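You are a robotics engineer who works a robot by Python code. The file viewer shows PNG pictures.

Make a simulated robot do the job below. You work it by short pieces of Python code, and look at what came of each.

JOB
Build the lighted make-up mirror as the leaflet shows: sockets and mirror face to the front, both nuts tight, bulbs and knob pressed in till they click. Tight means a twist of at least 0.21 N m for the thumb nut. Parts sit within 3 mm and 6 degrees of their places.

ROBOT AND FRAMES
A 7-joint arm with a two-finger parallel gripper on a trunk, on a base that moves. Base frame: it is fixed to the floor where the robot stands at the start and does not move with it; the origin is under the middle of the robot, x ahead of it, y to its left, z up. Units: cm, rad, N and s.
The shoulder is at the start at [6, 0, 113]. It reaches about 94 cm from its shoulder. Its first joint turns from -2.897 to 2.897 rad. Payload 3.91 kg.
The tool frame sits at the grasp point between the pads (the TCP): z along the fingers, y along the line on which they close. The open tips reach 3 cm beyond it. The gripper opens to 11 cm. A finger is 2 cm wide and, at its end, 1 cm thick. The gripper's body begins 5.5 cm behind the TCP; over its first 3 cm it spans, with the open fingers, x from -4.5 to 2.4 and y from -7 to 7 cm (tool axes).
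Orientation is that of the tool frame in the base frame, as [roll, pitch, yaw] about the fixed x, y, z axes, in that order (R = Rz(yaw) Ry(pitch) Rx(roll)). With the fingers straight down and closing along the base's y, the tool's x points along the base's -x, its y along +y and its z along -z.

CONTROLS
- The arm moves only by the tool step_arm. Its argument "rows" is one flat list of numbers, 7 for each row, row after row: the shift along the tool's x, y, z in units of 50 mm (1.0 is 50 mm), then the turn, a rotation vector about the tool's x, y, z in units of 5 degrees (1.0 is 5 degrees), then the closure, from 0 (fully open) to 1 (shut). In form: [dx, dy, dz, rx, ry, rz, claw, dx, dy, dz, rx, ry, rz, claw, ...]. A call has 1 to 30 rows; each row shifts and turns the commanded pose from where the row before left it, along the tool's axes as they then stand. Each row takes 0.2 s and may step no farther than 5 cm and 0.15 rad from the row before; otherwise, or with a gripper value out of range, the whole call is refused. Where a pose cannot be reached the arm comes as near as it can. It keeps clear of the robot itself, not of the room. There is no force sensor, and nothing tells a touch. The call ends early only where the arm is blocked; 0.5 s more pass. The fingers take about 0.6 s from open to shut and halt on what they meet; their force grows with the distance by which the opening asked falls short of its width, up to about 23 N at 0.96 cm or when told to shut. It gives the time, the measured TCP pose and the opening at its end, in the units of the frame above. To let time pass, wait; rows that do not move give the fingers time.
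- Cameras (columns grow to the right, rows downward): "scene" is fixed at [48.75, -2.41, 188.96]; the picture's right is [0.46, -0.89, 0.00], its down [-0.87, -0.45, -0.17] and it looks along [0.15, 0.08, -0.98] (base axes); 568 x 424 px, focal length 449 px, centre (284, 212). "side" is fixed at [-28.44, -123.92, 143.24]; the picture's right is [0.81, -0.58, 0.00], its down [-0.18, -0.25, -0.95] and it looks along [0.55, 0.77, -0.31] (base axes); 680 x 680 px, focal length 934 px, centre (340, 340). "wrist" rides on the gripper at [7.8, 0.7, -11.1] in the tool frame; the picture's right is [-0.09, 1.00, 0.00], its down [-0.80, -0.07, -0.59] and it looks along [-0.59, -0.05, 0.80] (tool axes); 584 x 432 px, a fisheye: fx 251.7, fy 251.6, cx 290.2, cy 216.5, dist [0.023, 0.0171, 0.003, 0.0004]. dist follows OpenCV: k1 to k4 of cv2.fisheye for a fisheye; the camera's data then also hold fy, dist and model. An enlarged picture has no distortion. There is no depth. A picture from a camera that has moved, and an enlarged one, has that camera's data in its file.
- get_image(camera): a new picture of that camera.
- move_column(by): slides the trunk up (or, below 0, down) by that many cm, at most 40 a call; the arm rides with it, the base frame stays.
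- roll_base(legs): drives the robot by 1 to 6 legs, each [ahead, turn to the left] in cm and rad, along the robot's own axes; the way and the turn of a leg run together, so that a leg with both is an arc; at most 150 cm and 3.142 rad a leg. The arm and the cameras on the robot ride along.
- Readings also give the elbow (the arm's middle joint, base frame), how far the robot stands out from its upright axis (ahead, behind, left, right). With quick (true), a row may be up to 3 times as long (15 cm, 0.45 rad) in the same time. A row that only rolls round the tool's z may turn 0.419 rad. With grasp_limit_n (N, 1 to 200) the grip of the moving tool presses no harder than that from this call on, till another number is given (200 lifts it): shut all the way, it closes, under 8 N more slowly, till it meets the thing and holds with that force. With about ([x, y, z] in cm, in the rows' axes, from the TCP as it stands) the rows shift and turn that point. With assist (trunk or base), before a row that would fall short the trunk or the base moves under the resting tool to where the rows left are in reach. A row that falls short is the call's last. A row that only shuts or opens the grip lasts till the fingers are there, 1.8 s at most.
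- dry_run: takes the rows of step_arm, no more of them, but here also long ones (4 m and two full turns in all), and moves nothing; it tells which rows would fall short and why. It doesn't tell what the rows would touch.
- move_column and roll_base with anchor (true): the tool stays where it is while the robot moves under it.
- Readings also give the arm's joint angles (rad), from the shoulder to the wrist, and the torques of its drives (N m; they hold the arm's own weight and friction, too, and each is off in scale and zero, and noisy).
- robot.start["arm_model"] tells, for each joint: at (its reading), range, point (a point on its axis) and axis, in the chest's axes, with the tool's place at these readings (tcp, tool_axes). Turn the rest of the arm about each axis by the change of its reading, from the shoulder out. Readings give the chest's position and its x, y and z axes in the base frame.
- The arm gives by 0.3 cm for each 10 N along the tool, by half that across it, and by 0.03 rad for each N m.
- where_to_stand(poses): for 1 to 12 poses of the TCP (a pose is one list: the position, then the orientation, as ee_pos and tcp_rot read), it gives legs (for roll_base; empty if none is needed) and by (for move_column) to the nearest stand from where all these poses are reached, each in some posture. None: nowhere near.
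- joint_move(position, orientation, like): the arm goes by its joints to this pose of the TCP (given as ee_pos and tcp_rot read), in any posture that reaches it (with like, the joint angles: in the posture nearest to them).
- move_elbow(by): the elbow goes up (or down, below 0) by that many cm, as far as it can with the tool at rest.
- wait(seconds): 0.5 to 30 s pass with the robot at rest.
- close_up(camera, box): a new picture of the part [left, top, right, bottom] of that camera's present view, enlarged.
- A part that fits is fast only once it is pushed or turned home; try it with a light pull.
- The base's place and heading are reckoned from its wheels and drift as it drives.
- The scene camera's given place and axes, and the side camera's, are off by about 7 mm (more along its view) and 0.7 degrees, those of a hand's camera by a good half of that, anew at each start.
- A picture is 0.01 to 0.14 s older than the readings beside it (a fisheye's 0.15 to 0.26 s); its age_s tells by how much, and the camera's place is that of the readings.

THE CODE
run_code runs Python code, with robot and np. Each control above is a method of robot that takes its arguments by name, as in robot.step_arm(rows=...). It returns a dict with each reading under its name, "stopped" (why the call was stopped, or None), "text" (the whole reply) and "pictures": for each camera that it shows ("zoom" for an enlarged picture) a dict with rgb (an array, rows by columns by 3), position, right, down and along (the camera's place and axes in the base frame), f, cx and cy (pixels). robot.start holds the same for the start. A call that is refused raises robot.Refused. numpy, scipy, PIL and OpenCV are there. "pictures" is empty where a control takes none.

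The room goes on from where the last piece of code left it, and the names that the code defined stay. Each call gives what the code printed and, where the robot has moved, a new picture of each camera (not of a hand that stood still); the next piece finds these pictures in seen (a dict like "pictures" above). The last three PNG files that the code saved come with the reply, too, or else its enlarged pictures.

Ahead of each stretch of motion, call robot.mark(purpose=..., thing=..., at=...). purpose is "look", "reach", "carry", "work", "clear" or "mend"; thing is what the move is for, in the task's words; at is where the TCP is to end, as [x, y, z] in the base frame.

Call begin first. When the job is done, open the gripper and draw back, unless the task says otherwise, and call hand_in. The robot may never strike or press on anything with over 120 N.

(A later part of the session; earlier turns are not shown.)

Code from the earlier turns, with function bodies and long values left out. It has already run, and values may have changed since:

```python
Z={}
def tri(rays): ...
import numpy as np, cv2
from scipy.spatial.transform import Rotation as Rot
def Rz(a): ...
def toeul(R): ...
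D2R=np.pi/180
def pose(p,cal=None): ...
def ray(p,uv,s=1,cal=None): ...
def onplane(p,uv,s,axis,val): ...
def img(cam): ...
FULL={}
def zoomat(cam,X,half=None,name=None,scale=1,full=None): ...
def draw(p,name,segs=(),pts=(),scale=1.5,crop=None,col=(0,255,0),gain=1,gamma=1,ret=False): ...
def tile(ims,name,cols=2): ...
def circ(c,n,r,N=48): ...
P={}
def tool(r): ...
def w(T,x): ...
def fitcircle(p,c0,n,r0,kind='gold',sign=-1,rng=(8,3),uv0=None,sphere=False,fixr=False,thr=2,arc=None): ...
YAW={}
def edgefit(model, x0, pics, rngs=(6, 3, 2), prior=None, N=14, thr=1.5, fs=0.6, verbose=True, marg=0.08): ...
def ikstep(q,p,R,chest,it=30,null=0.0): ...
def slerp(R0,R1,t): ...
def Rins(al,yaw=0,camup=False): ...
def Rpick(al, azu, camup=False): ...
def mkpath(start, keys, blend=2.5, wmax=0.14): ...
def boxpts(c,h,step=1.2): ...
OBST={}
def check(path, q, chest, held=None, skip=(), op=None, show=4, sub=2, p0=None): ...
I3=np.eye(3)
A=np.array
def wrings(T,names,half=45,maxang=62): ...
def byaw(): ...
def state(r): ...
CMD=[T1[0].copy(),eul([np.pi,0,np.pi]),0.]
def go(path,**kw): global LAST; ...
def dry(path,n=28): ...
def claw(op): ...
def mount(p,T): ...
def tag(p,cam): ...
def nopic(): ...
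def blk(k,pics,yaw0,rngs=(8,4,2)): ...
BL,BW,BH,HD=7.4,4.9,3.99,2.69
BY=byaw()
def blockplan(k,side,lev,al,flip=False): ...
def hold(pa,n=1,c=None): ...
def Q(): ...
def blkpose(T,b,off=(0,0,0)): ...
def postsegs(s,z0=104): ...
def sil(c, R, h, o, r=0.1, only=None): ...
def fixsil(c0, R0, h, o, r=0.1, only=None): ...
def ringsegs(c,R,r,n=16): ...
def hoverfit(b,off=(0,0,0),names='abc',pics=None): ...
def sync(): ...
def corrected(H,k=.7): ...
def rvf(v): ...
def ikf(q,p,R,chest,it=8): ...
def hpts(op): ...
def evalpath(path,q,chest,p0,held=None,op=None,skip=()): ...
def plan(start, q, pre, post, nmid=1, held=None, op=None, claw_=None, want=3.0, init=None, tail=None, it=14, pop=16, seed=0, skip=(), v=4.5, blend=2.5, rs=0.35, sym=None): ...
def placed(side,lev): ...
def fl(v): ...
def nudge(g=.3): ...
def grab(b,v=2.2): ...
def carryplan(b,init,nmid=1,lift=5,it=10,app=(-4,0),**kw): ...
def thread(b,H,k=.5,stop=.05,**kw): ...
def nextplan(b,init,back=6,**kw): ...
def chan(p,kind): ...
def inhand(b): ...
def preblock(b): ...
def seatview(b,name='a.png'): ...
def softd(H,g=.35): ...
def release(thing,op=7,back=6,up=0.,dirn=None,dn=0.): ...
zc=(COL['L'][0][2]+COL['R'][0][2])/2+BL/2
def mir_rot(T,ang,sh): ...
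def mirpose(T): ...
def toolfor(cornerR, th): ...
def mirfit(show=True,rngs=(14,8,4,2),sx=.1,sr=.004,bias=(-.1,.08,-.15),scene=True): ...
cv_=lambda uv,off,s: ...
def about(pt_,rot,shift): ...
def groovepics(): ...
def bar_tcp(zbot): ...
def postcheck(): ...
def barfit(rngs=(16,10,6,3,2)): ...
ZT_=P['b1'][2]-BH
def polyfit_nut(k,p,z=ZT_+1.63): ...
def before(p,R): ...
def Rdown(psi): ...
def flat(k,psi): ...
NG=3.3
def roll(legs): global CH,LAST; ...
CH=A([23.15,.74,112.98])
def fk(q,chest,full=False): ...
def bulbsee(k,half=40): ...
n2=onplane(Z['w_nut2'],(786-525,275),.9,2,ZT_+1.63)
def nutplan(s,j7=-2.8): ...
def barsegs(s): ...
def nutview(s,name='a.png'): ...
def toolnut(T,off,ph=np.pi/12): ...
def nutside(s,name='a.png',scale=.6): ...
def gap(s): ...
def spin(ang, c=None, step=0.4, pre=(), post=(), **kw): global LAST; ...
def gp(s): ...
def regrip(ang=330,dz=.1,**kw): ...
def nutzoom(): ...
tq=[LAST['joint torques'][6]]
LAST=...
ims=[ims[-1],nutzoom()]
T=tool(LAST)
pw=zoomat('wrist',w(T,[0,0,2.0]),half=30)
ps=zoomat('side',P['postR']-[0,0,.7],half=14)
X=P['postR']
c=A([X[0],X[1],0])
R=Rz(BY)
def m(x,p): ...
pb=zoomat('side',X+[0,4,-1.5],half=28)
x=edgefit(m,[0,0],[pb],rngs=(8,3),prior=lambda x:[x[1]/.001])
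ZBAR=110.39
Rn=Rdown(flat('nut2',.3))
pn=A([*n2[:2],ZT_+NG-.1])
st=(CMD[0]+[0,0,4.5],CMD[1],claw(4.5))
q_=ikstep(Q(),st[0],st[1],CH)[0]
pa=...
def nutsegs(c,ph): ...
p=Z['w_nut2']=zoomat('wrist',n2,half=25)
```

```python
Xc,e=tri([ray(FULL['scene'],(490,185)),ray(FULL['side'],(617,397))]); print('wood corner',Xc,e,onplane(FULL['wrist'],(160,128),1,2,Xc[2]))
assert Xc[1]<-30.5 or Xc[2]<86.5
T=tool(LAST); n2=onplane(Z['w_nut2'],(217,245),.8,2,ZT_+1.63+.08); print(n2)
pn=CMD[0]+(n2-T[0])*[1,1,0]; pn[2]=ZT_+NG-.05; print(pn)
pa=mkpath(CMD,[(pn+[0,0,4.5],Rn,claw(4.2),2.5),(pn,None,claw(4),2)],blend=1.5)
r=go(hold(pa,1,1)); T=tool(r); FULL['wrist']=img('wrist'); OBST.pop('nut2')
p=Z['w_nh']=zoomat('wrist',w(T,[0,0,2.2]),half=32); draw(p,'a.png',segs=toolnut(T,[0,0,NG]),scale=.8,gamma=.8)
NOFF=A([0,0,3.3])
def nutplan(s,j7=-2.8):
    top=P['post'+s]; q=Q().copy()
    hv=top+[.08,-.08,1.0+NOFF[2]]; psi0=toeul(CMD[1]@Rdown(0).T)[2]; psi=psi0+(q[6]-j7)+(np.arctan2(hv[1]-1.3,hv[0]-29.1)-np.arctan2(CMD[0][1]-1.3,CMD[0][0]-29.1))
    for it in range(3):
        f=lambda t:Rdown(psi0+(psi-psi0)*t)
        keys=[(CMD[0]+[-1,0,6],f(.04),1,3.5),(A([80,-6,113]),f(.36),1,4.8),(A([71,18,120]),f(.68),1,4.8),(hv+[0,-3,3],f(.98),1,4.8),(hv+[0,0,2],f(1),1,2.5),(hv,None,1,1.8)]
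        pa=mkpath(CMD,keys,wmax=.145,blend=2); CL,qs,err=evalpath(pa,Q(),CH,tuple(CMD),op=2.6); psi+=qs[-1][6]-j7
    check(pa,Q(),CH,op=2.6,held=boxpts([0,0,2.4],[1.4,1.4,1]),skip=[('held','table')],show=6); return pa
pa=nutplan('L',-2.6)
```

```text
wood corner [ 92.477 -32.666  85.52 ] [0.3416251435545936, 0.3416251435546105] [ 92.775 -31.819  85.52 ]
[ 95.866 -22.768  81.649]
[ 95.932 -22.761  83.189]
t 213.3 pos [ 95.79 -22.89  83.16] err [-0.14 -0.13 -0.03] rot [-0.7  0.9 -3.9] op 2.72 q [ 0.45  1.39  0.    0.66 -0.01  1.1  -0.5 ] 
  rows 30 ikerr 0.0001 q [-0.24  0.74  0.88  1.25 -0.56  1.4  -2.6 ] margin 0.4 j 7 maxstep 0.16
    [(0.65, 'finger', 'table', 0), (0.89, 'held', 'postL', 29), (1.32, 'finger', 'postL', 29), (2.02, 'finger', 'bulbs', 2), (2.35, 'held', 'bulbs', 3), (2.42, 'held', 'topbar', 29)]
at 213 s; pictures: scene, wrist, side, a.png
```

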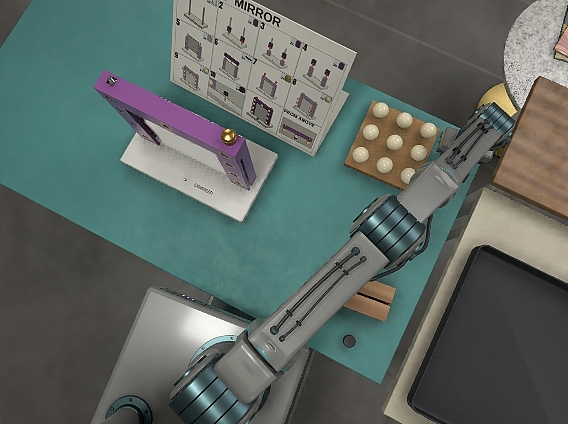

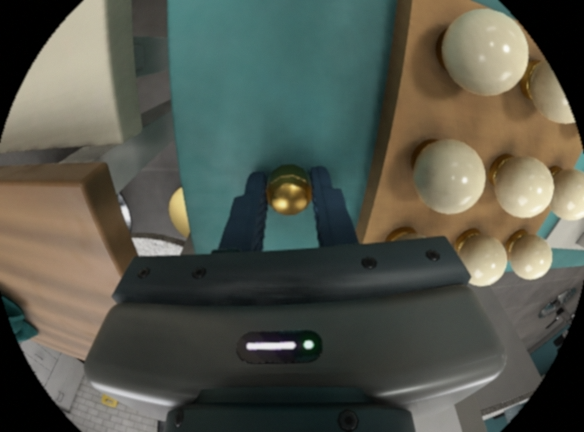

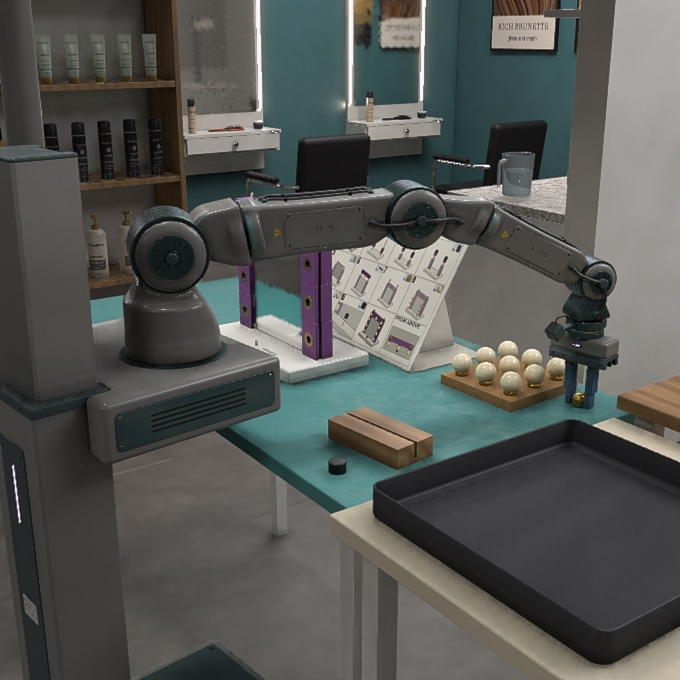

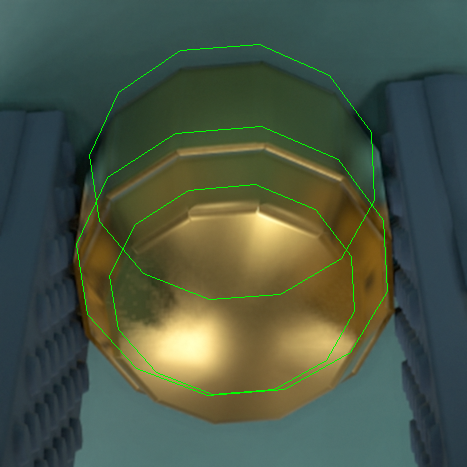

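```python
NOFF=A([-.2,0,3.22])
sh=-(pa[-1][1]@[NOFF[0],0,0])+[0,0,-.08]; n=len(pa); pa=[(p+sh*(i+1)/n,R,c) for i,(p,R,c) in enumerate(pa)]
robot.mark(purpose='carry',thing='second thumb nut onto the left stud',at=fl(P['postL']+[0,0,NOFF[2]]))
r=go(pa); r=robot.wait(seconds=.5); LAST=r; print(r['ee_pos'],CMD[0],r['joint torques'])
def toolnut(T,off,ph=np.pi/12):
    t=ph+np.arange(13)*np.pi/6
    return [w(T,np.stack([off[0]+rr*np.cos(t),off[1]+rr*np.sin(t),np.full(13,off[2]-z)],1)) for z,rr in((0,1.39),(1.63,1.39),(2.05,1.07))]
pw,ps=nutview('L')
```

```text
t 219.7 pos [ 69.29  45.01 115.99] err [ 0.06 -0.09 -0.02] rot [-2.5  0.7 -4.7] op 2.71 q [-0.26  0.74  0.86  1.23 -0.55  1.4  -2.61] 
[69.28, 45.0, 116.01] [ 69.23   45.101 116.007] [-0.42, -21.53, 4.81, -7.16, 0.0, -0.01, 0.04]
at 220 s; pictures: scene, wrist, side, a.png
```

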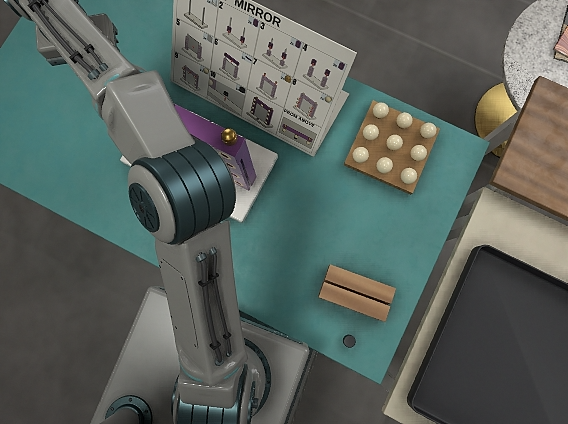

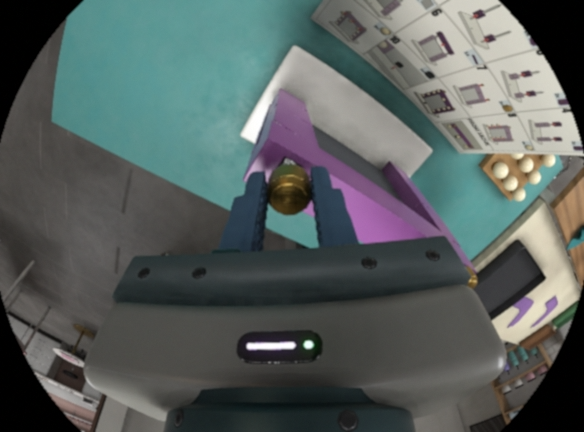

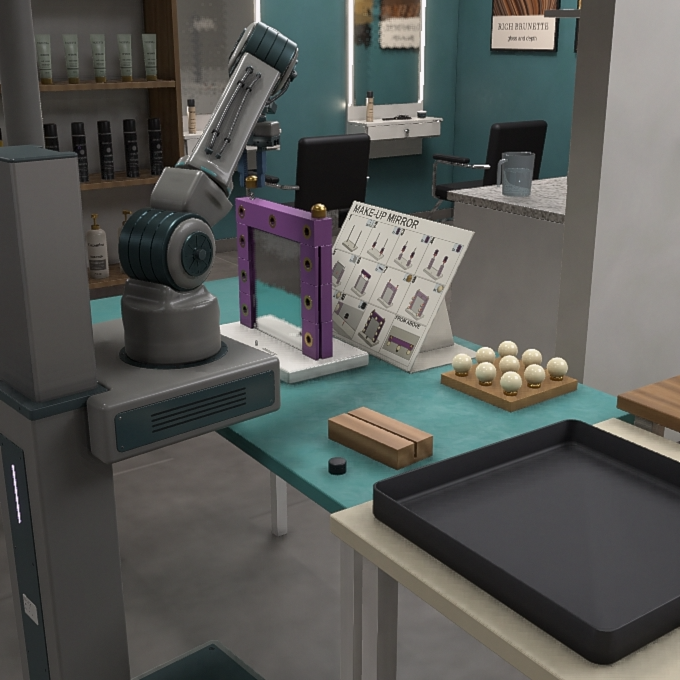

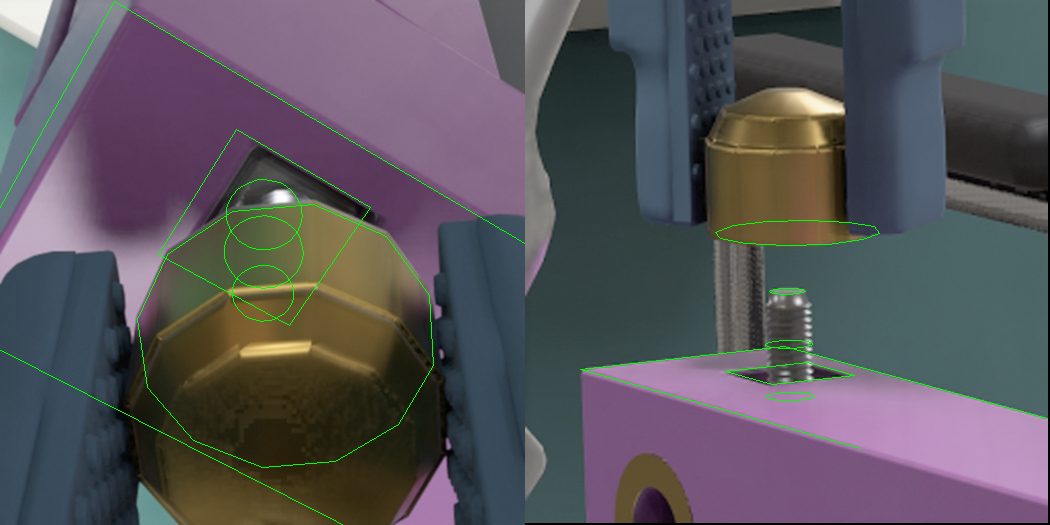

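```python
T=tool(LAST); sh=onplane(pw,(255,141),.9,2,ZBAR)-onplane(pw,(236,130),.9,2,ZBAR)
d=(P['postL']+sh-w(T,NOFF))*[1,1,0]; rt=A([.866,-.5,0]); print('wrist says move',d,'side says',-.05*rt, 'along side right',d@rt)
d=d+rt*(-.05-d@rt)*.6; print(d)
p1=CMD[0]+d; pa=mkpath(CMD,[(p1-[0,0,.6],None,1,.5),(p1-[0,0,1.4],None,1,.4)],blend=1)
r=go(hold(pa,1)); t0=r['joint torques']; print(t0,gp('L'))
if t0[1]<-20:
    g=np.median(gp('L')); r=go(hold(mkpath(CMD,[(CMD[0]-[0,0,g-.49+.2],None,1,.35)],blend=1),1)); print(r['joint torques'],gp('L'))
ps=nutside('L')
```

```text
wrist says move [-0.129 -0.033 -0.   ] side says [-0.043  0.025 -0.   ] along side right -0.0946000968826305
[-0.105 -0.047  0.   ]
t 221.5 pos [ 69.07  45.08 114.61] err [-0.05  0.03  0.  ] rot [-2.5  0.7 -4.7] op 2.71 q [-0.26  0.75  0.85  1.26 -0.55  1.37 -2.6 ] 
[-0.95, -21.35, 4.78, -6.95, -0.05, -0.19, 0.07] [0.98, 0.99, 1.01, 1.0]
t 222.4 pos [ 69.23  45.09 114.12] err [0.11 0.04 0.22] rot [-1.3 -0.9 -4.7] op 2.71 q [-0.26  0.75  0.85  1.27 -0.56  1.36 -2.59] 
[-1.86, -19.04, 5.13, -4.64, 0.54, -0.06, 0.11] [0.5, 0.51, 0.5, 0.5]
at 222 s; pictures: scene, wrist, side, a.png
```

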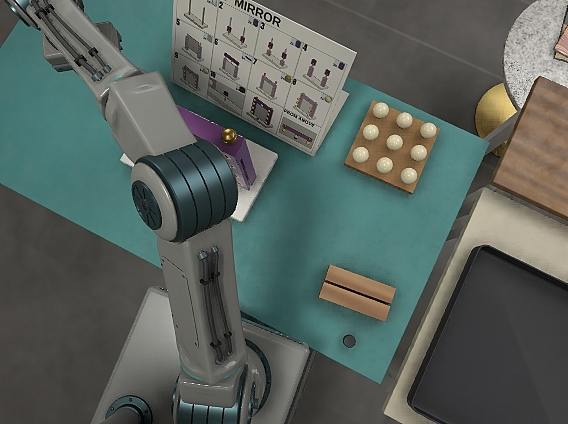

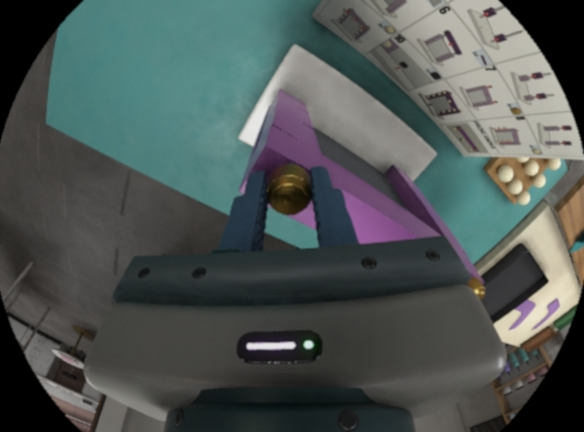

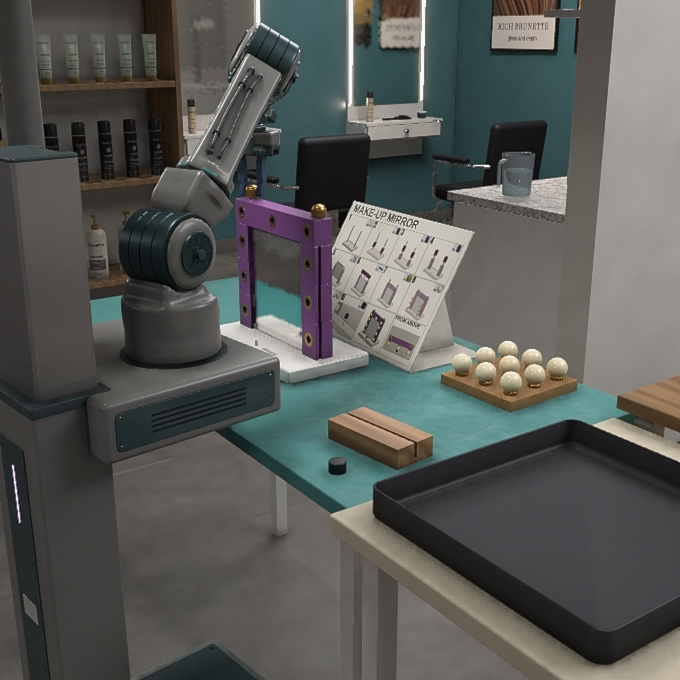

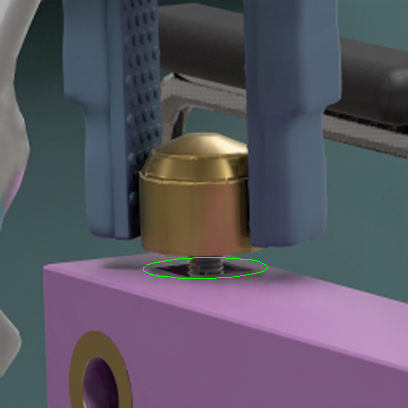

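```python
robot.mark(purpose='work',thing='second thumb nut, screw it down',at=fl(CMD[0]))
spin(315*D2R,c=1,step=.41); g=gp('L'); print('gap',g)
if np.median(g)<.43:
    for dz in(0,.08,.08):
        regrip(dz=dz); spin(330*D2R,c=1,step=.41); g=gp('L'); print('gap',g)
        if LAST['joint torques'][6]>.2: break
ps=nutside('L')
```

```text
t 225.6 err [ 0.17 -0.    0.22] rot [-4.3 -2.  -4.1] op 2.71 q [-0.92  0.63 -0.32  1.27  0.19  1.27  2.43] tq [-3.06, -19.32, 0.52, -7.61, 0.83, 0.05, 0.09] 
gap [0.39, 0.38, 0.4, 0.4]
t 230.0 err [ 0.1  -0.03 -0.12] rot [ 3.1 -5.8 -0.5] op 2.62 q [-0.22  0.78  0.92  1.28 -0.61  1.36 -2.82] tq [-1.24, -20.3, 6.12, -6.4, 0.49, -0.33, 0.03] 
t 233.5 err [ 0.1   0.03 -0.21] rot [-2.9  1.  -7.1] op 2.62 q [-0.92  0.63 -0.3   1.28  0.19  1.26  2.44] tq [-3.57, -23.04, 0.4, -8.95, 1.0, 0.17, 0.08] 
gap [0.27, 0.29, 0.28]
t 238.2 err [-0.09  0.1   0.01] rot [-3.6 -3.  -0.5] op 2.62 q [-0.24  0.77  0.9   1.28 -0.6   1.36 -2.83] tq [-2.15, -20.93, 5.94, -5.67, 0.62, -0.11, 0.11] 
t 241.7 err [ 0.03  0.09 -0.1 ] rot [-2.1 -0.3 -7.1] op 2.56 q [-0.92  0.64 -0.32  1.28  0.2   1.26  2.43] tq [-2.24, -22.69, -0.71, -7.86, 0.55, 0.48, 0.08] 
gap [0.16, 0.2, 0.17]
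t 246.2 err [ 0.05 -0.07 -0.03] rot [-2.7 -5.   1.5] op 2.69 q [-0.23  0.78  0.91  1.28 -0.61  1.36 -2.83] tq [-1.3, -20.82, 5.28, -6.51, 0.26, -0.21, 0.11] 
t 249.7 err [ 0.16 -0.   -0.06] rot [-8.   0.8 -6.1] op 2.68 q [-0.92  0.64 -0.32  1.28  0.19  1.26  2.43] tq [-3.37, -22.68, 0.38, -8.16, 1.0, 0.15, 0.08] 
gap [0.07, 0.18, 0.13]
at 250 s; pictures: scene, wrist, side, a.png
```

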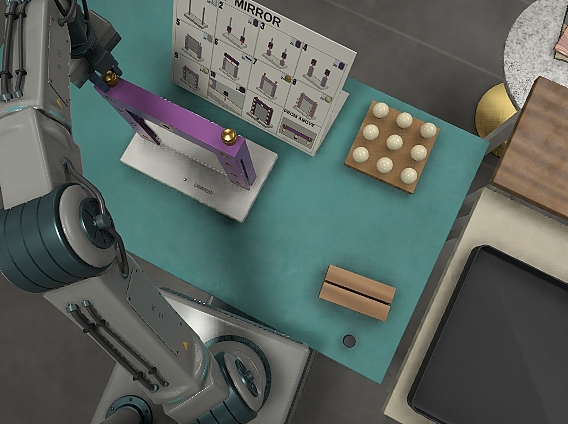

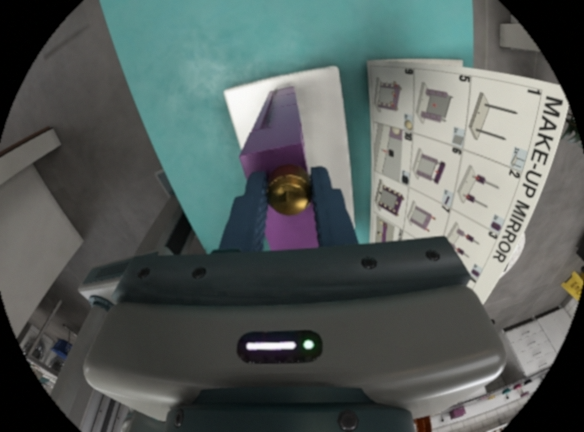

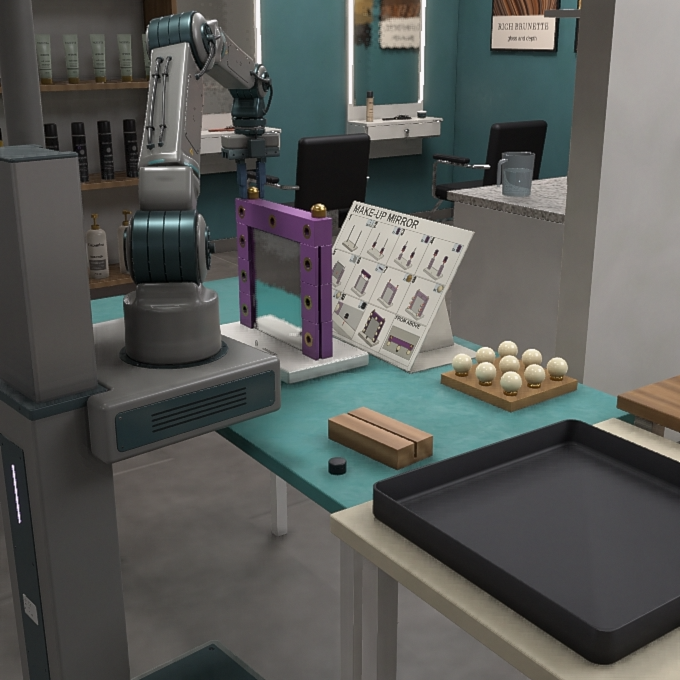

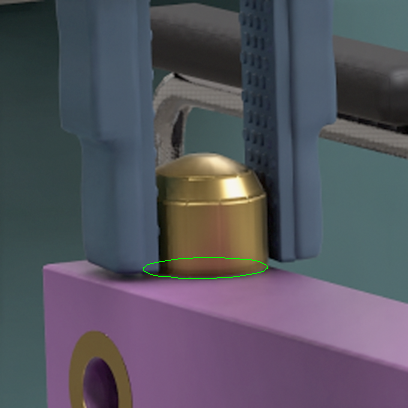

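```python
regrip(ang=300,dz=0)
def nutphase():
    # phase of the nut's 12 corners against the hand, from the wrist picture (degrees, mod 30)
    T=tool(LAST); FULL['wrist']=img('wrist'); p=zoomat('wrist',w(T,[-.25,0,1.8]),half=30); best=None
    for a0 in(0,10,20):
        def m(x,p):
            t=x[2]+np.arange(-3,4)*np.pi/6; X=w(T,np.stack([x[0]+1.4*np.cos(t),x[1]+1.4*np.sin(t),np.full(7,x[3])],1)); return list(zip(X[:-1],X[1:]))
    return draw(p,None,scale=.42,gamma=.8,ret=True)
spin(140*D2R,c=1,step=.41); ims=[nutphase()]; tq=[LAST['joint torques'][6]]
for i in range(5):
    spin(25*D2R,c=1,step=.22); ims.append(nutphase()); tq.append(LAST['joint torques'][6])
    if sum(t>.28 for t in tq)>=2 or (i>=3 and max(tq)>.28): break
tile(ims,'a.png',6); print(tq)
```

```text
t 253.6 err [ 0.03 -0.03 -0.18] rot [-1.7 -2.8 -0.9] op 2.57 q [-0.28  0.74  0.79  1.28 -0.52  1.33 -2.36] tq [-1.33, -21.08, 4.84, -7.79, 0.18, -0.16, 0.08] 
t 255.3 err [ 0.1   0.01 -0.04] rot [-1.2 -0.  -0.5] op 2.56 q [-0.56  0.62  0.26  1.3  -0.16  1.24 -0.14] tq [-1.12, -22.63, 1.95, -7.92, 0.37, 0.21, 0.11] 
t 256.0 err [ 0.11 -0.06 -0.09] rot [ 0.1 -1.2  9.9] op 2.57 q [-0.62  0.61  0.17  1.3  -0.11  1.24  0.25] tq [-1.08, -22.85, 1.49, -8.02, 0.5, 0.23, 0.31] 
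t 257.1 err [ 0.13  0.1  -0.07] rot [-2.5 -0.5  1.2] op 2.69 q [-0.68  0.61  0.08  1.3  -0.05  1.24  0.66] tq [-0.4, -22.38, 0.3, -8.94, 0.01, -0.09, 0.2] 
t 258.0 err [0.04 0.04 0.06] rot [ 1.3 -1.3 -3.7] op 2.59 q [-0.74  0.6  -0.01  1.3   0.01  1.24  1.07] tq [0.8, -22.01, -0.79, -8.42, -0.21, 0.47, 0.14] 
t 258.8 err [ 0.19 -0.01 -0.07] rot [ 2.2 -3.   2.7] op 2.71 q [-0.79  0.61 -0.1   1.29  0.06  1.24  1.46] tq [0.64, -22.14, -1.32, -8.28, -0.08, 0.62, 0.24] 
[0.11, 0.31, 0.2, 0.14, 0.24]
at 259 s; pictures: scene, wrist, side, a.png
```

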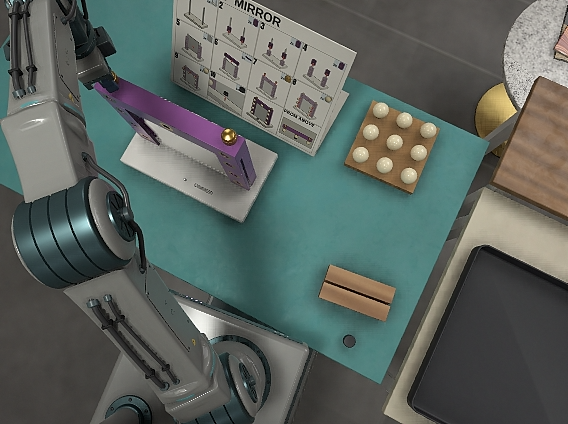

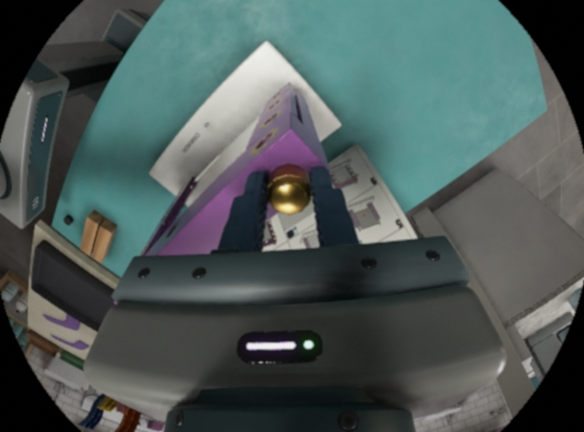

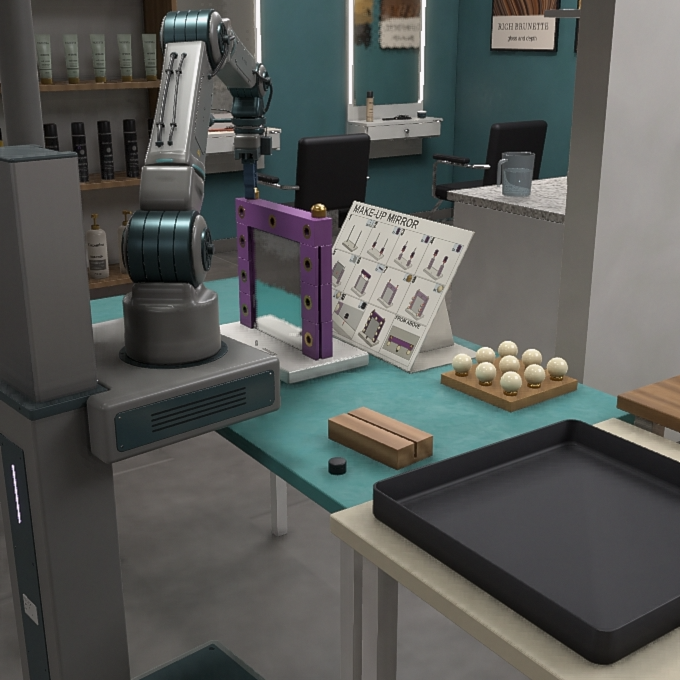

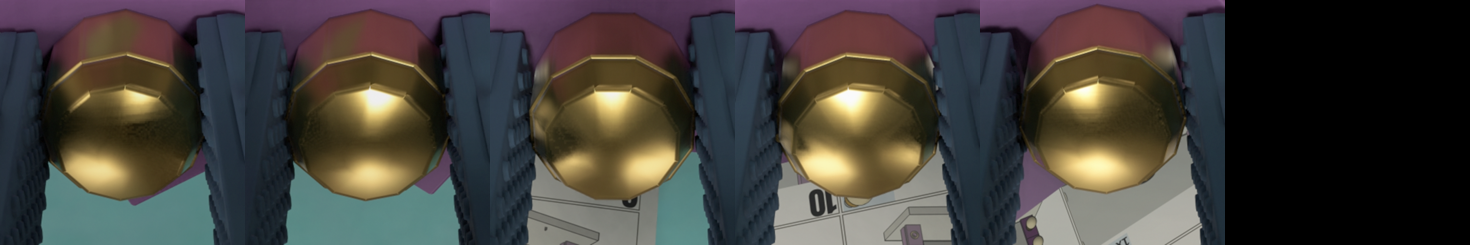

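```python
release('second thumb nut',op=4.9,back=5); OBST['nutL']=(A([*P['postL'][:2],111.4]),I3,A([1.4,1.4,1.1]))
AL=40*D2R; BZ=1.9; BR=1.905
Rbp=Rpick(AL,np.pi+.03,camup=True); Rbs=Rins(AL,BY,camup=True)
robot.mark(purpose='reach',thing='first bulb',at=fl(P['bulb00']-Rbp[:,2]*BZ))
r=roll([[-13.3,-.093]])
CR=A(r['chest axes']).T; CH=A(r['chest position']); print(fk(Q(),CH)[0],r['ee_pos'])
for c in('scene','side'): FULL[c]=img(c)
SK={}
XF=lambda y:P['postR'][0]-HD+(y-P['postR'][1])*(-np.sin(BY))
for s in'RL':
    y=P['post'+s][1]
    for l in(1,2,3): SK[s+str(l)]=A([XF(y),y,zc-7.45*(3.5-l)])
    SK[s+'4']=A([XF(y),y,(zc+ZBAR)/2])
SK['M4']=(SK['R4']+SK['L4'])/2
nx=-Rz(BY)[:,0]
for k in SK:
    p=zoomat('side',SK[k],half=25); f=fitcircle(p,SK[k],nx,1.4,kind='g7',rng=(10,4,2),thr=.5); print(k,SK[k],f and (f['c']-SK[k],round(f['r'],3),f['n']))
tile([draw(zoomat('side',P['post'+s]-[0,0,1],half=16),None,scale=.5,gamma=.7,ret=True) for s in'LR'],'a.png')
```

```text
t 261.2 pos [ 68.69  45.25 118.81] err [-0.12  0.19  0.07] rot [ 2.2 -3.   2.7] op 4.89 q [-0.79  0.58 -0.1   1.19  0.06  1.36  1.47] 
263.1 None [59.55, 40.18, 118.72] [3.138, 0.0, 2.38] [10.01, -0.41, 0.012] [9.98, -0.16, 113.1] [[0.9999, 0.0105, 0.0001], [-0.0105, 0.9999, -0.0002], [-0.0001, 0.0002, 1.0]] [-57.5, 3.5]
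[ 59.542  40.008 118.84 ] [59.55, 40.18, 118.72]
R1 [66.145 20.089 86.717] (array([-0.   , -0.078, -0.032]), np.float64(1.393), 72)
R2 [66.145 20.089 94.167] (array([ 0.   ,  0.021, -0.008]), np.float64(1.394), 72)
R3 [ 66.145  20.089 101.617] (array([-0.   , -0.05 ,  0.033]), np.float64(1.426), 72)
R4 [ 66.145  20.089 107.866] (array([0.   , 0.07 , 0.021]), np.float64(1.394), 72)
L1 [66.299 45.062 86.717] (array([-0.   , -0.006, -0.043]), np.float64(1.403), 72)
L2 [66.299 45.062 94.167] (array([0.   , 0.019, 0.002]), np.float64(1.37), 72)
L3 [ 66.299  45.062 101.617] (array([0.001, 0.089, 0.036]), np.float64(1.342), 72)
L4 [ 66.299  45.062 107.866] (array([0.   , 0.07 , 0.017]), np.float64(1.394), 72)
M4 [ 66.222  32.575 107.866] (array([0.   , 0.071, 0.018]), np.float64(1.393), 72)
at 263 s; pictures: scene, wrist, side, a.png
```

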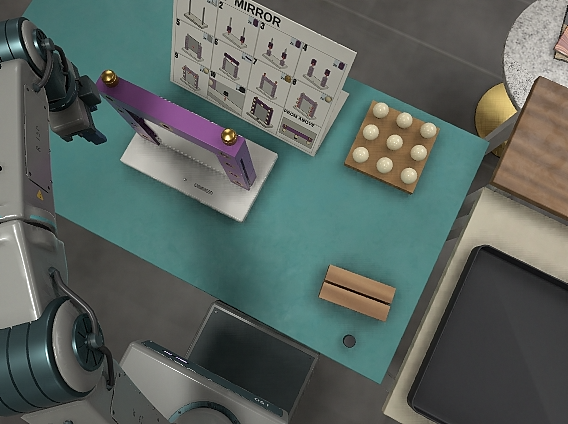

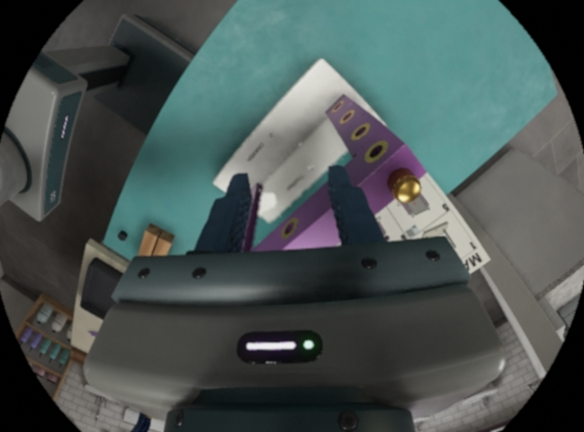

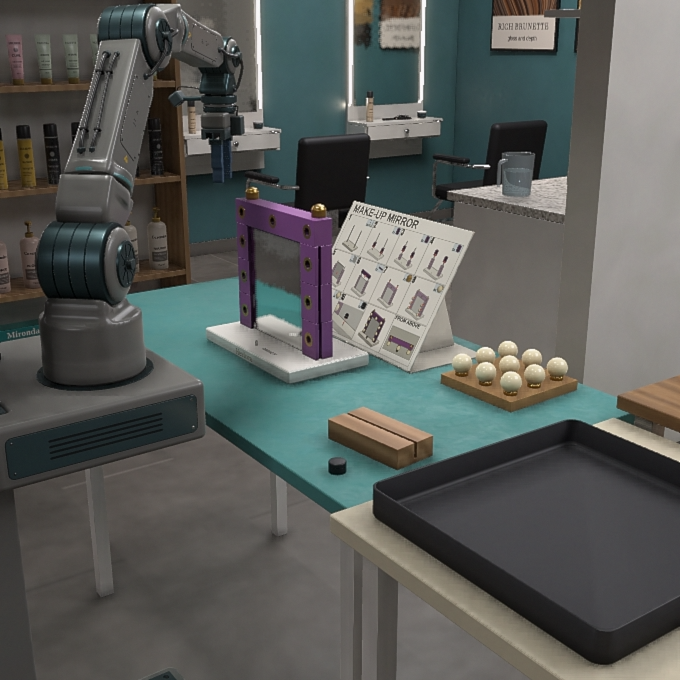

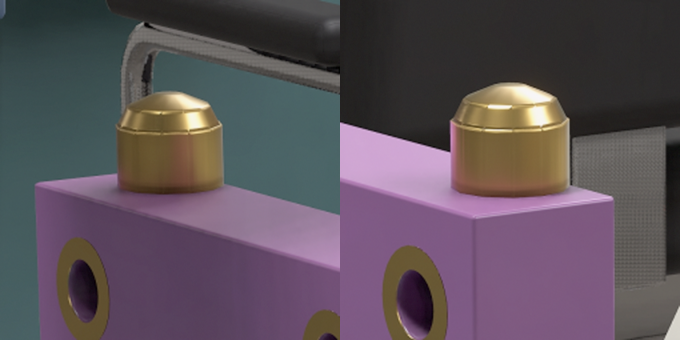

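```python
CR=Rz(.0105); CH=A([9.98,-.1,113.0])
for k in SK: SK[k]=SK[k]+[0,.07*(k[1]=='4'),0]
OBST['bulbs']=(A([92.28,-8.47,80.95]),Rz(.03),A([8.9,8.9,1.]))
BULBS=['bulb00','bulb01','bulb02','bulb10','bulb11','bulb12','bulb20','bulb21','bulb22']
for k in BULBS: OBST[k]=(P[k].copy(),I3,A([1.6,1.85,1.8]))
ax=Rz(BY)[:,0]; SEAT=2.25; STEM=1.3
def Rb(pitch,yaw,roll): return Rins(pitch*D2R,yaw*D2R)@Rz(roll*D2R)
bulbax=Rbp.T@[0,0,-1]
heldB=np.vstack([A([0,0,BZ])+BR*Rot.random(40,random_state=0).apply([1,0,0]),[A([0,0,BZ])+bulbax*d for d in(2.5,3,3.6)]])
def bulbpose(k): return P[k]-Rbp[:,2]*BZ
def sockpose(s,gap): return SK[s]-ax*(SEAT+gap)-Rbs[:,2]*BZ
def toBulb(k,st,q,init,it=8): 
    pp=bulbpose(k); return plan(st,q,[],[(pp+[-2.5,0,6],Rbp,claw(5),3.5)],tail=[(pp,None,None,3)],init=init,it=it)
def toSock(k,s,st,q,sg=-1,it=8,gap=2.0):
    OBST.pop(k,None); hv=sockpose(s,gap); mid=(st[0]+hv)/2
    init=[(A([st[0][0]-12,st[0][1]+2,94]),Rb(48,0,sg*55)),(A([57,hv[1]-8,hv[2]+4]),Rb(43,0,sg*135))]
    return plan(st,q,[(st[0]+[0,0,4.5],None,1,2)],[(hv-ax*2+[0,0,.3],Rbs,1,3.5),(hv,None,1,1.6)],held=heldB,op=3.8,tail=[(sockpose(s,0),None,1,2)],init=init,it=it,blend=2)
pa,q1=toBulb('bulb00',tuple(CMD),Q(),[(A([62,8,110]),slerp(CMD[1],Rbp,.55))]); check(pa,Q(),CH)
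q2=check(mkpath(pa[-1],[(bulbpose('bulb00'),None,None,2)]),q1,CH,skip=['bulb00'])
ob_=OBST['bulb00']; res=[toSock('bulb00','R1',(bulbpose('bulb00'),Rbp,1.),q2,sg,it=6) for sg in(-1,1)]; OBST['bulb00']=ob_
```

```text
cost 30.7 rows 19 short 0.0 margin 0.65 j 6 maxstep 0.13 err 0.0016 qend [ 0.06  0.86 -0.    1.72 -0.39 -0.15  0.32] tail [ 0.05  1.   -0.02  1.6  -0.38 -0.17  0.33]
  rows 19 ikerr 0.0001 q [ 0.06  0.86 -0.    1.72 -0.39 -0.15  0.32] margin 0.64 j 6 maxstep 0.13
    [(2.93, 'finger', 'bulb00', 18), (3.03, 'finger', 'bulb01', 18), (3.28, 'body', 'topbar', 10), (3.32, 'finger', 'topbar', 6)]
  rows 6 ikerr 0.0 q [ 0.05  1.03 -0.02  1.58 -0.38 -0.17  0.33] margin 0.85 j 4 maxstep 0.04
    [(0.21, 'finger', 'bulb01', 5), (0.74, 'finger', 'bulbs', 5), (2.75, 'finger', 'table', 5), (3.15, 'finger', 'bulb10', 5)]
  cost 73.3 rows 29 short 1.36 margin 0.28 j 4 maxstep 0.22 err 0.0009 qend [-0.57  0.83  0.03  2.29 -2.5   0.87 -0.04] tail [-0.56  0.83  0.02  2.27 -2.51  0.84 -0.06]
  cost 77.8 rows 29 short 1.34 margin 0.3 j 4 maxstep 0.14 err 0.0019 qend [-0.07  0.95  0.58  2.29  0.7  -1.14  2.69] tail [-0.06  0.95  0.58  2.27  0.7  -1.12  2.67]
at 263 s; pictures: none, as the robot has not moved
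```

```python
r=go(hold(pa,2)); nudge(.5)
def prebulb(k):
    global LAST
    FULL['wrist']=img('wrist'); T=tool(LAST); p,f,a,b_=bulbsee(k,45); print(k,'n',f['n'],'r',round(f['r'],3),'by size',b_-P[k],'reading err',T[0]-CMD[0])
    ps=zoomat('side',P[k]+[0,0,1],half=40)
    tile([draw(p,None,segs=[circ(f['c'],f['c']-pose(p)[0],f['r'])],scale=.5,ret=True),draw(ps,None,pts=[P[k]],scale=.43,ret=True)],'a.png')
    return CMD[0]+(b_-Rbp[:,2]*BZ-T[0]) if f['n']>40 and abs(f['r']-1.905)<.06 else None
pp=prebulb('bulb00'); print(pp-bulbpose('bulb00'))
ob_=OBST.pop('bulb00'); check(res[0][0],q2,CH,held=heldB,op=3.8,show=8); OBST['bulb00']=ob_
```

```text
t 267.5 pos [82.26 -2.27 91.55] err [ 0.09  0.25 -0.08] rot [ 3.6 -3.8  0.6] op 4.89 q [ 0.06  0.86 -0.    1.72 -0.39 -0.15  0.32] 
bulb00 n 72 r 1.901 by size [ 0.052 -0.083  0.015] reading err [ 0.046  0.124 -0.042]
[ 0.006 -0.207  0.057]
  rows 29 ikerr 0.0 q [-0.57  0.83  0.03  2.29 -2.5   0.87 -0.04] margin 0.18 j 4 maxstep 0.22
    [(-0.9, 'held', 'bulbs', 0), (0.71, 'held', 'colR', 28), (0.81, 'finger', 'bulb01', 0), (0.91, 'held', 'table', 0), (1.01, 'finger', 'bulbs', 0), (2.3, 'finger', 'base', 28), (2.33, 'held', 'base', 28), (2.48, 'held', 'bulb01', 1)]
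at 268 s; pictures: scene, wrist, side, a.png
```

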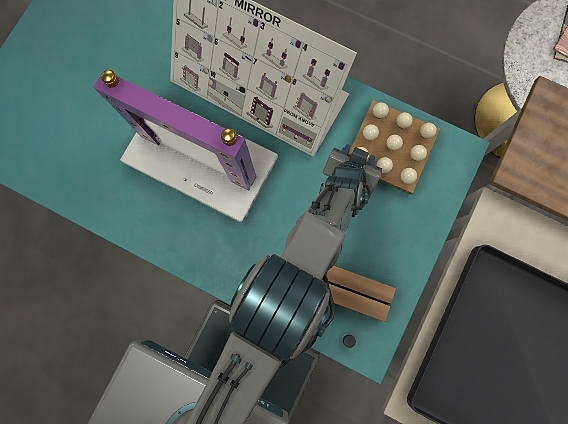

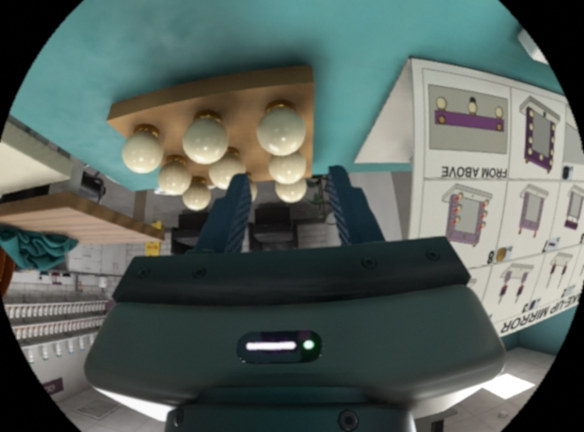

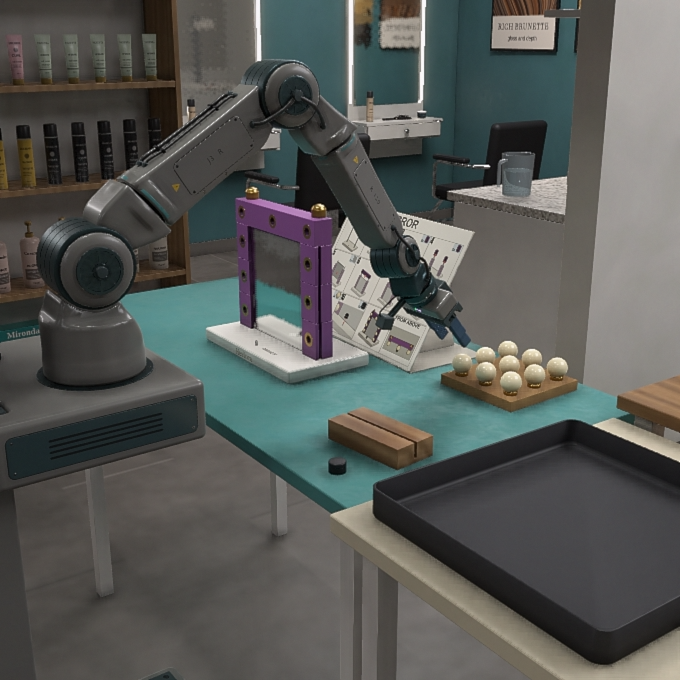

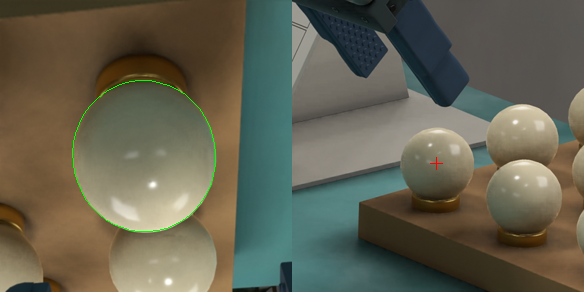

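```python
import inspect
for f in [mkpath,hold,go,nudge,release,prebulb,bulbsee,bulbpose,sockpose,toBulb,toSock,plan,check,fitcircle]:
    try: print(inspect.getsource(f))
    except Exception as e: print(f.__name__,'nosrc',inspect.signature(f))
print(CMD, pp, Rbp, Rbs, SK)
for c in ['scene','side','wrist']: FULL[c]=img(c)
```

```text
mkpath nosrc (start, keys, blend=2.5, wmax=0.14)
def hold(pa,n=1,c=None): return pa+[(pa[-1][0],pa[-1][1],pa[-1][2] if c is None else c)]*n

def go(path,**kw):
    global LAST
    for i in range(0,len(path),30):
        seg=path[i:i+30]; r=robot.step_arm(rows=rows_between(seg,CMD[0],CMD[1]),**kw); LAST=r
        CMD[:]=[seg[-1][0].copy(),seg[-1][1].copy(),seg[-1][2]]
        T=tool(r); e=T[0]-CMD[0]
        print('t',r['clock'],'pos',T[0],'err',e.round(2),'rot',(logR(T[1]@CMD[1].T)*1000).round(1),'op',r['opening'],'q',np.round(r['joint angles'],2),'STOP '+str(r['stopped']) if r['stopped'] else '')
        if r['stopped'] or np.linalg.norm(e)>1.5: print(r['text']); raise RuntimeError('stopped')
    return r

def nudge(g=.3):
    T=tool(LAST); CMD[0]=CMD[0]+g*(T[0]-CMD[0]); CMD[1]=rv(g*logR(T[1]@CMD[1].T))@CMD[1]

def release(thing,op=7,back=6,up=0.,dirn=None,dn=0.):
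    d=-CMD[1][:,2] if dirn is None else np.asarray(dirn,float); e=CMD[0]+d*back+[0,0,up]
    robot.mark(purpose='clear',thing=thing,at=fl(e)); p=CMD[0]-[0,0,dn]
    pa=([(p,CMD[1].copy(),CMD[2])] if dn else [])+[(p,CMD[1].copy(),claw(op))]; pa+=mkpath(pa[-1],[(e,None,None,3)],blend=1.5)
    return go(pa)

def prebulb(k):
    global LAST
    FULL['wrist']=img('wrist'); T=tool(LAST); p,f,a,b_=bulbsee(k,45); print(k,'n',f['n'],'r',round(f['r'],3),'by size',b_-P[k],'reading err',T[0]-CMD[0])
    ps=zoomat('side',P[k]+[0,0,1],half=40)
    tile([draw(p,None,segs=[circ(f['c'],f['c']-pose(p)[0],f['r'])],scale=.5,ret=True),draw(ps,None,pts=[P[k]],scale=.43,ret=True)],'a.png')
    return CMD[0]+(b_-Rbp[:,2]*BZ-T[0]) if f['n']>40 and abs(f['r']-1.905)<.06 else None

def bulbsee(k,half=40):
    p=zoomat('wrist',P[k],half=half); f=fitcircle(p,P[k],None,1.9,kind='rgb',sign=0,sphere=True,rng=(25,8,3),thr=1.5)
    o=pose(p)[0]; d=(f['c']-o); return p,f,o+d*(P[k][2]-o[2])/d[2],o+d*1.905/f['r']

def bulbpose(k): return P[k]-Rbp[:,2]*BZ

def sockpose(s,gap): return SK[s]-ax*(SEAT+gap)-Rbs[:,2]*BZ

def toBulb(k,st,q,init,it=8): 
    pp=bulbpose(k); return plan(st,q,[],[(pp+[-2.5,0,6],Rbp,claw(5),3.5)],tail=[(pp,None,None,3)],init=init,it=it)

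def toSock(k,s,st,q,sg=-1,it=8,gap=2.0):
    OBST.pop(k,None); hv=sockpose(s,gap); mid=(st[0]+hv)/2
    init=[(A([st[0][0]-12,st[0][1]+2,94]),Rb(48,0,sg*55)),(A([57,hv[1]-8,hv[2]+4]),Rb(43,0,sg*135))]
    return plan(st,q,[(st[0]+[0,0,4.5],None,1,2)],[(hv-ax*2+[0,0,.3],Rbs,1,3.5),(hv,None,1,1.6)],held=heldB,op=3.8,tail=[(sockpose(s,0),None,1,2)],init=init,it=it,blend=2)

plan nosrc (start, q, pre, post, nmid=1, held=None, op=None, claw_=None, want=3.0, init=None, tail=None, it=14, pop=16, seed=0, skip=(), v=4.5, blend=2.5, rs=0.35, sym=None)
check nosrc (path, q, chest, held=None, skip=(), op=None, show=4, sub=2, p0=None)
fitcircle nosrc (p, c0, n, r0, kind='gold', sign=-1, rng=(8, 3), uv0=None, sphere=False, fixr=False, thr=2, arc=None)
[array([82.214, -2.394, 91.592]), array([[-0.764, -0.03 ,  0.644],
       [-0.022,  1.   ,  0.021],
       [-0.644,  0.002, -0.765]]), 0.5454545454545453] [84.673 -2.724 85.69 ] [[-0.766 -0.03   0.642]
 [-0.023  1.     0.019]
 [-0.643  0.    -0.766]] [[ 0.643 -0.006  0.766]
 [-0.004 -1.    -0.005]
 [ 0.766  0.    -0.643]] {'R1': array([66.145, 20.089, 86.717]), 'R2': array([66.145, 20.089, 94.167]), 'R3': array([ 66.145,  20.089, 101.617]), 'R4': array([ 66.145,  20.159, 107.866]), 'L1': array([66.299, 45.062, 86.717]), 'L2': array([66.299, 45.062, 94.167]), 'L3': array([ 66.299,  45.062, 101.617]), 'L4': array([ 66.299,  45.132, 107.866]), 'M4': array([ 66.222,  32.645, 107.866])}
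at 268 s; pictures: none, as the robot has not moved
```

```python
from PIL import Image
ims=[Image.fromarray(FULL[c]['rgb']) for c in ['scene','side','wrist']]
W=sum(i.width for i in ims); H=max(i.height for i in ims)
o=Image.new('RGB',(W,H)); x=0
for i in ims: o.paste(i,(x,0)); x+=i.width
o.save('b.png')
print(prebulb('bulb00'), P['bulb00'])
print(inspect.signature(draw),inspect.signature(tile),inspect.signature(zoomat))
print({k:v for k,v in LAST.items() if k not in('pictures','text')})
```

```text
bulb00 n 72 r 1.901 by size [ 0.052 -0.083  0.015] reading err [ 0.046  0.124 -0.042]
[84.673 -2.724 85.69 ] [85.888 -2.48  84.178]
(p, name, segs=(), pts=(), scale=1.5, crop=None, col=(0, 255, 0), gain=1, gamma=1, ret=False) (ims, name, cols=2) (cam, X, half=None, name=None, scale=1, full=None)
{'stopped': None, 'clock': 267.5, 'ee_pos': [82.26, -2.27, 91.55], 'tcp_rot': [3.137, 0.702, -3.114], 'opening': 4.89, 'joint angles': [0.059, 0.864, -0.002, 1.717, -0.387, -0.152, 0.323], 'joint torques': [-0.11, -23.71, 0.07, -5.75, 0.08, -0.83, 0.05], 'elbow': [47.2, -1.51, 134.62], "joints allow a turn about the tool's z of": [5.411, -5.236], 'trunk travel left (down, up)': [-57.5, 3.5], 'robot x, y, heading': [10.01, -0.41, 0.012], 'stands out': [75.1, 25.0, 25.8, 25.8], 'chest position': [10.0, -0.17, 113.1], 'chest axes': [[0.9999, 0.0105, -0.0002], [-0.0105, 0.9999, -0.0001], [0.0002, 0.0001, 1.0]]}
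at 268 s; pictures: b.png, a.png
```

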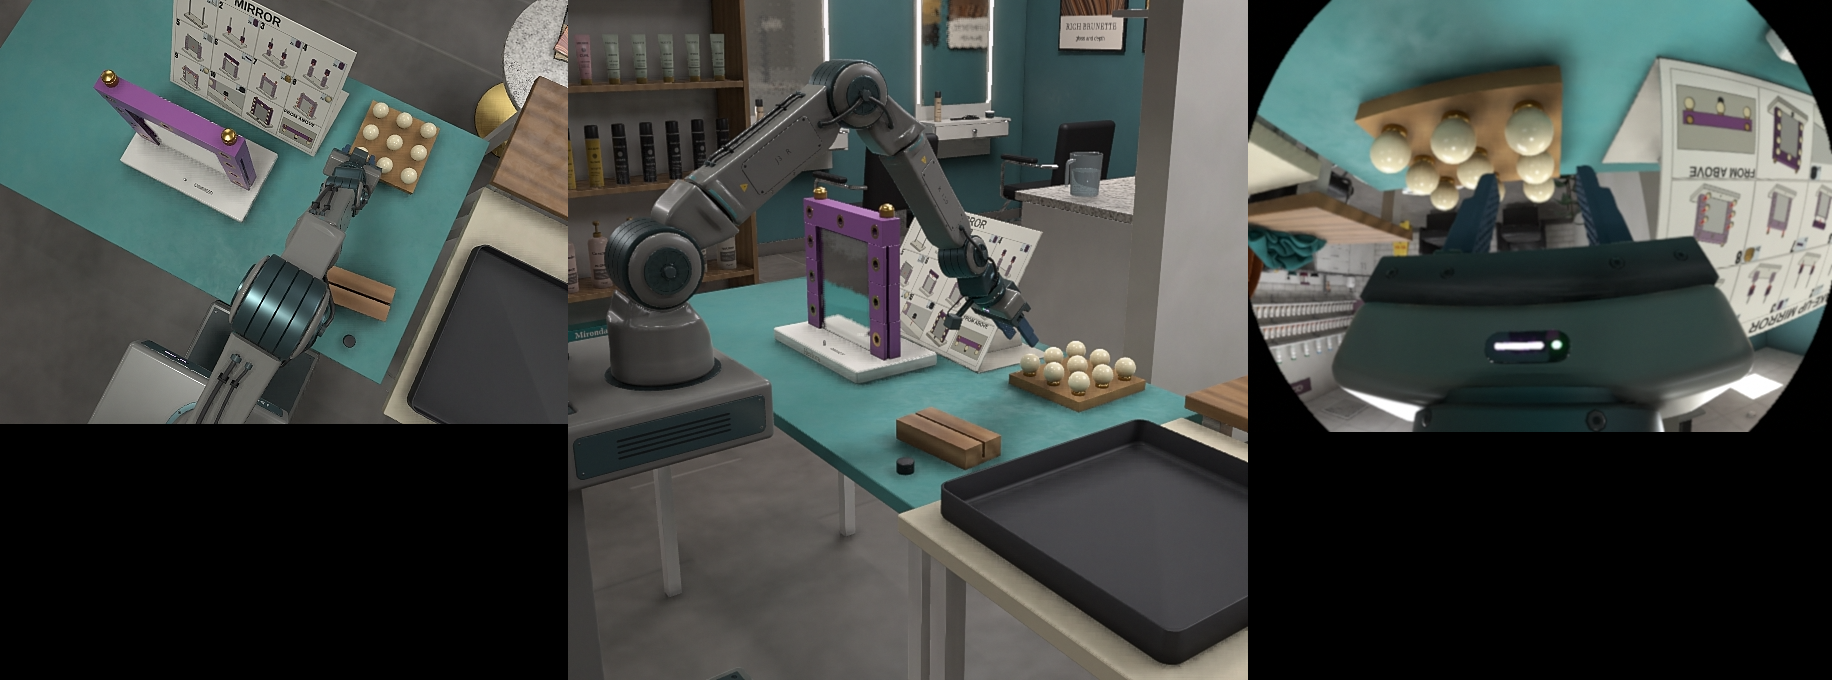

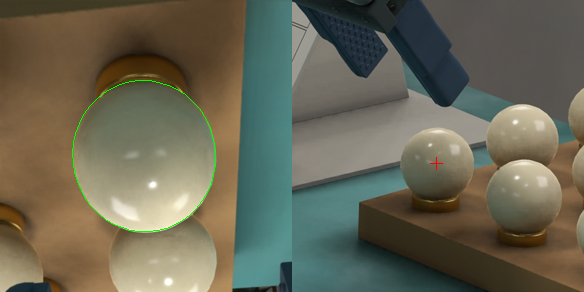

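```python
go(hold(mkpath(CMD,[(pp+[0,0,3.5],Rbp,None,2.2),(pp,None,None,2)],blend=1.5),1,1))
print(LAST['joint torques'])
def inhand(name='a.png',half=55):
    FULL['wrist']=img('wrist'); T=tool(LAST); X=w(T,[0,0,BZ])
    p=zoomat('wrist',X,half=half); f=fitcircle(p,X,None,1.9,kind='rgb',sign=0,sphere=True,rng=(25,8,3),thr=1.5)
    o=pose(p)[0]; b=o+(f['c']-o)*1.905/f['r']; loc=T[1].T@(b-T[0])
    print('inhand n',f['n'],'r',round(f['r'],3),'loc',loc, 'raw',T[1].T@(f['c']-T[0]))
    ps=zoomat('side',X,half=45)
    tile([draw(p,None,segs=[circ(f['c'],f['c']-o,f['r'])],scale=1,ret=True),draw(ps,None,pts=[b],scale=.86,ret=True)],name)
    return loc
loc=inhand()
```

```text
t 269.4 pos [84.78 -2.84 85.92] err [ 0.11 -0.12  0.23] rot [-0.5  0.1  3.2] op 3.62 q [ 0.06  1.02 -0.01  1.57 -0.38 -0.17  0.31] 
[-0.75, -22.94, 0.07, -5.21, 0.08, -0.6, 0.03]
inhand n 72 r 1.906 loc [ 0.139 -0.001  1.97 ] raw [ 0.134 -0.002  1.978]
at 269 s; pictures: scene, wrist, side, a.png
```

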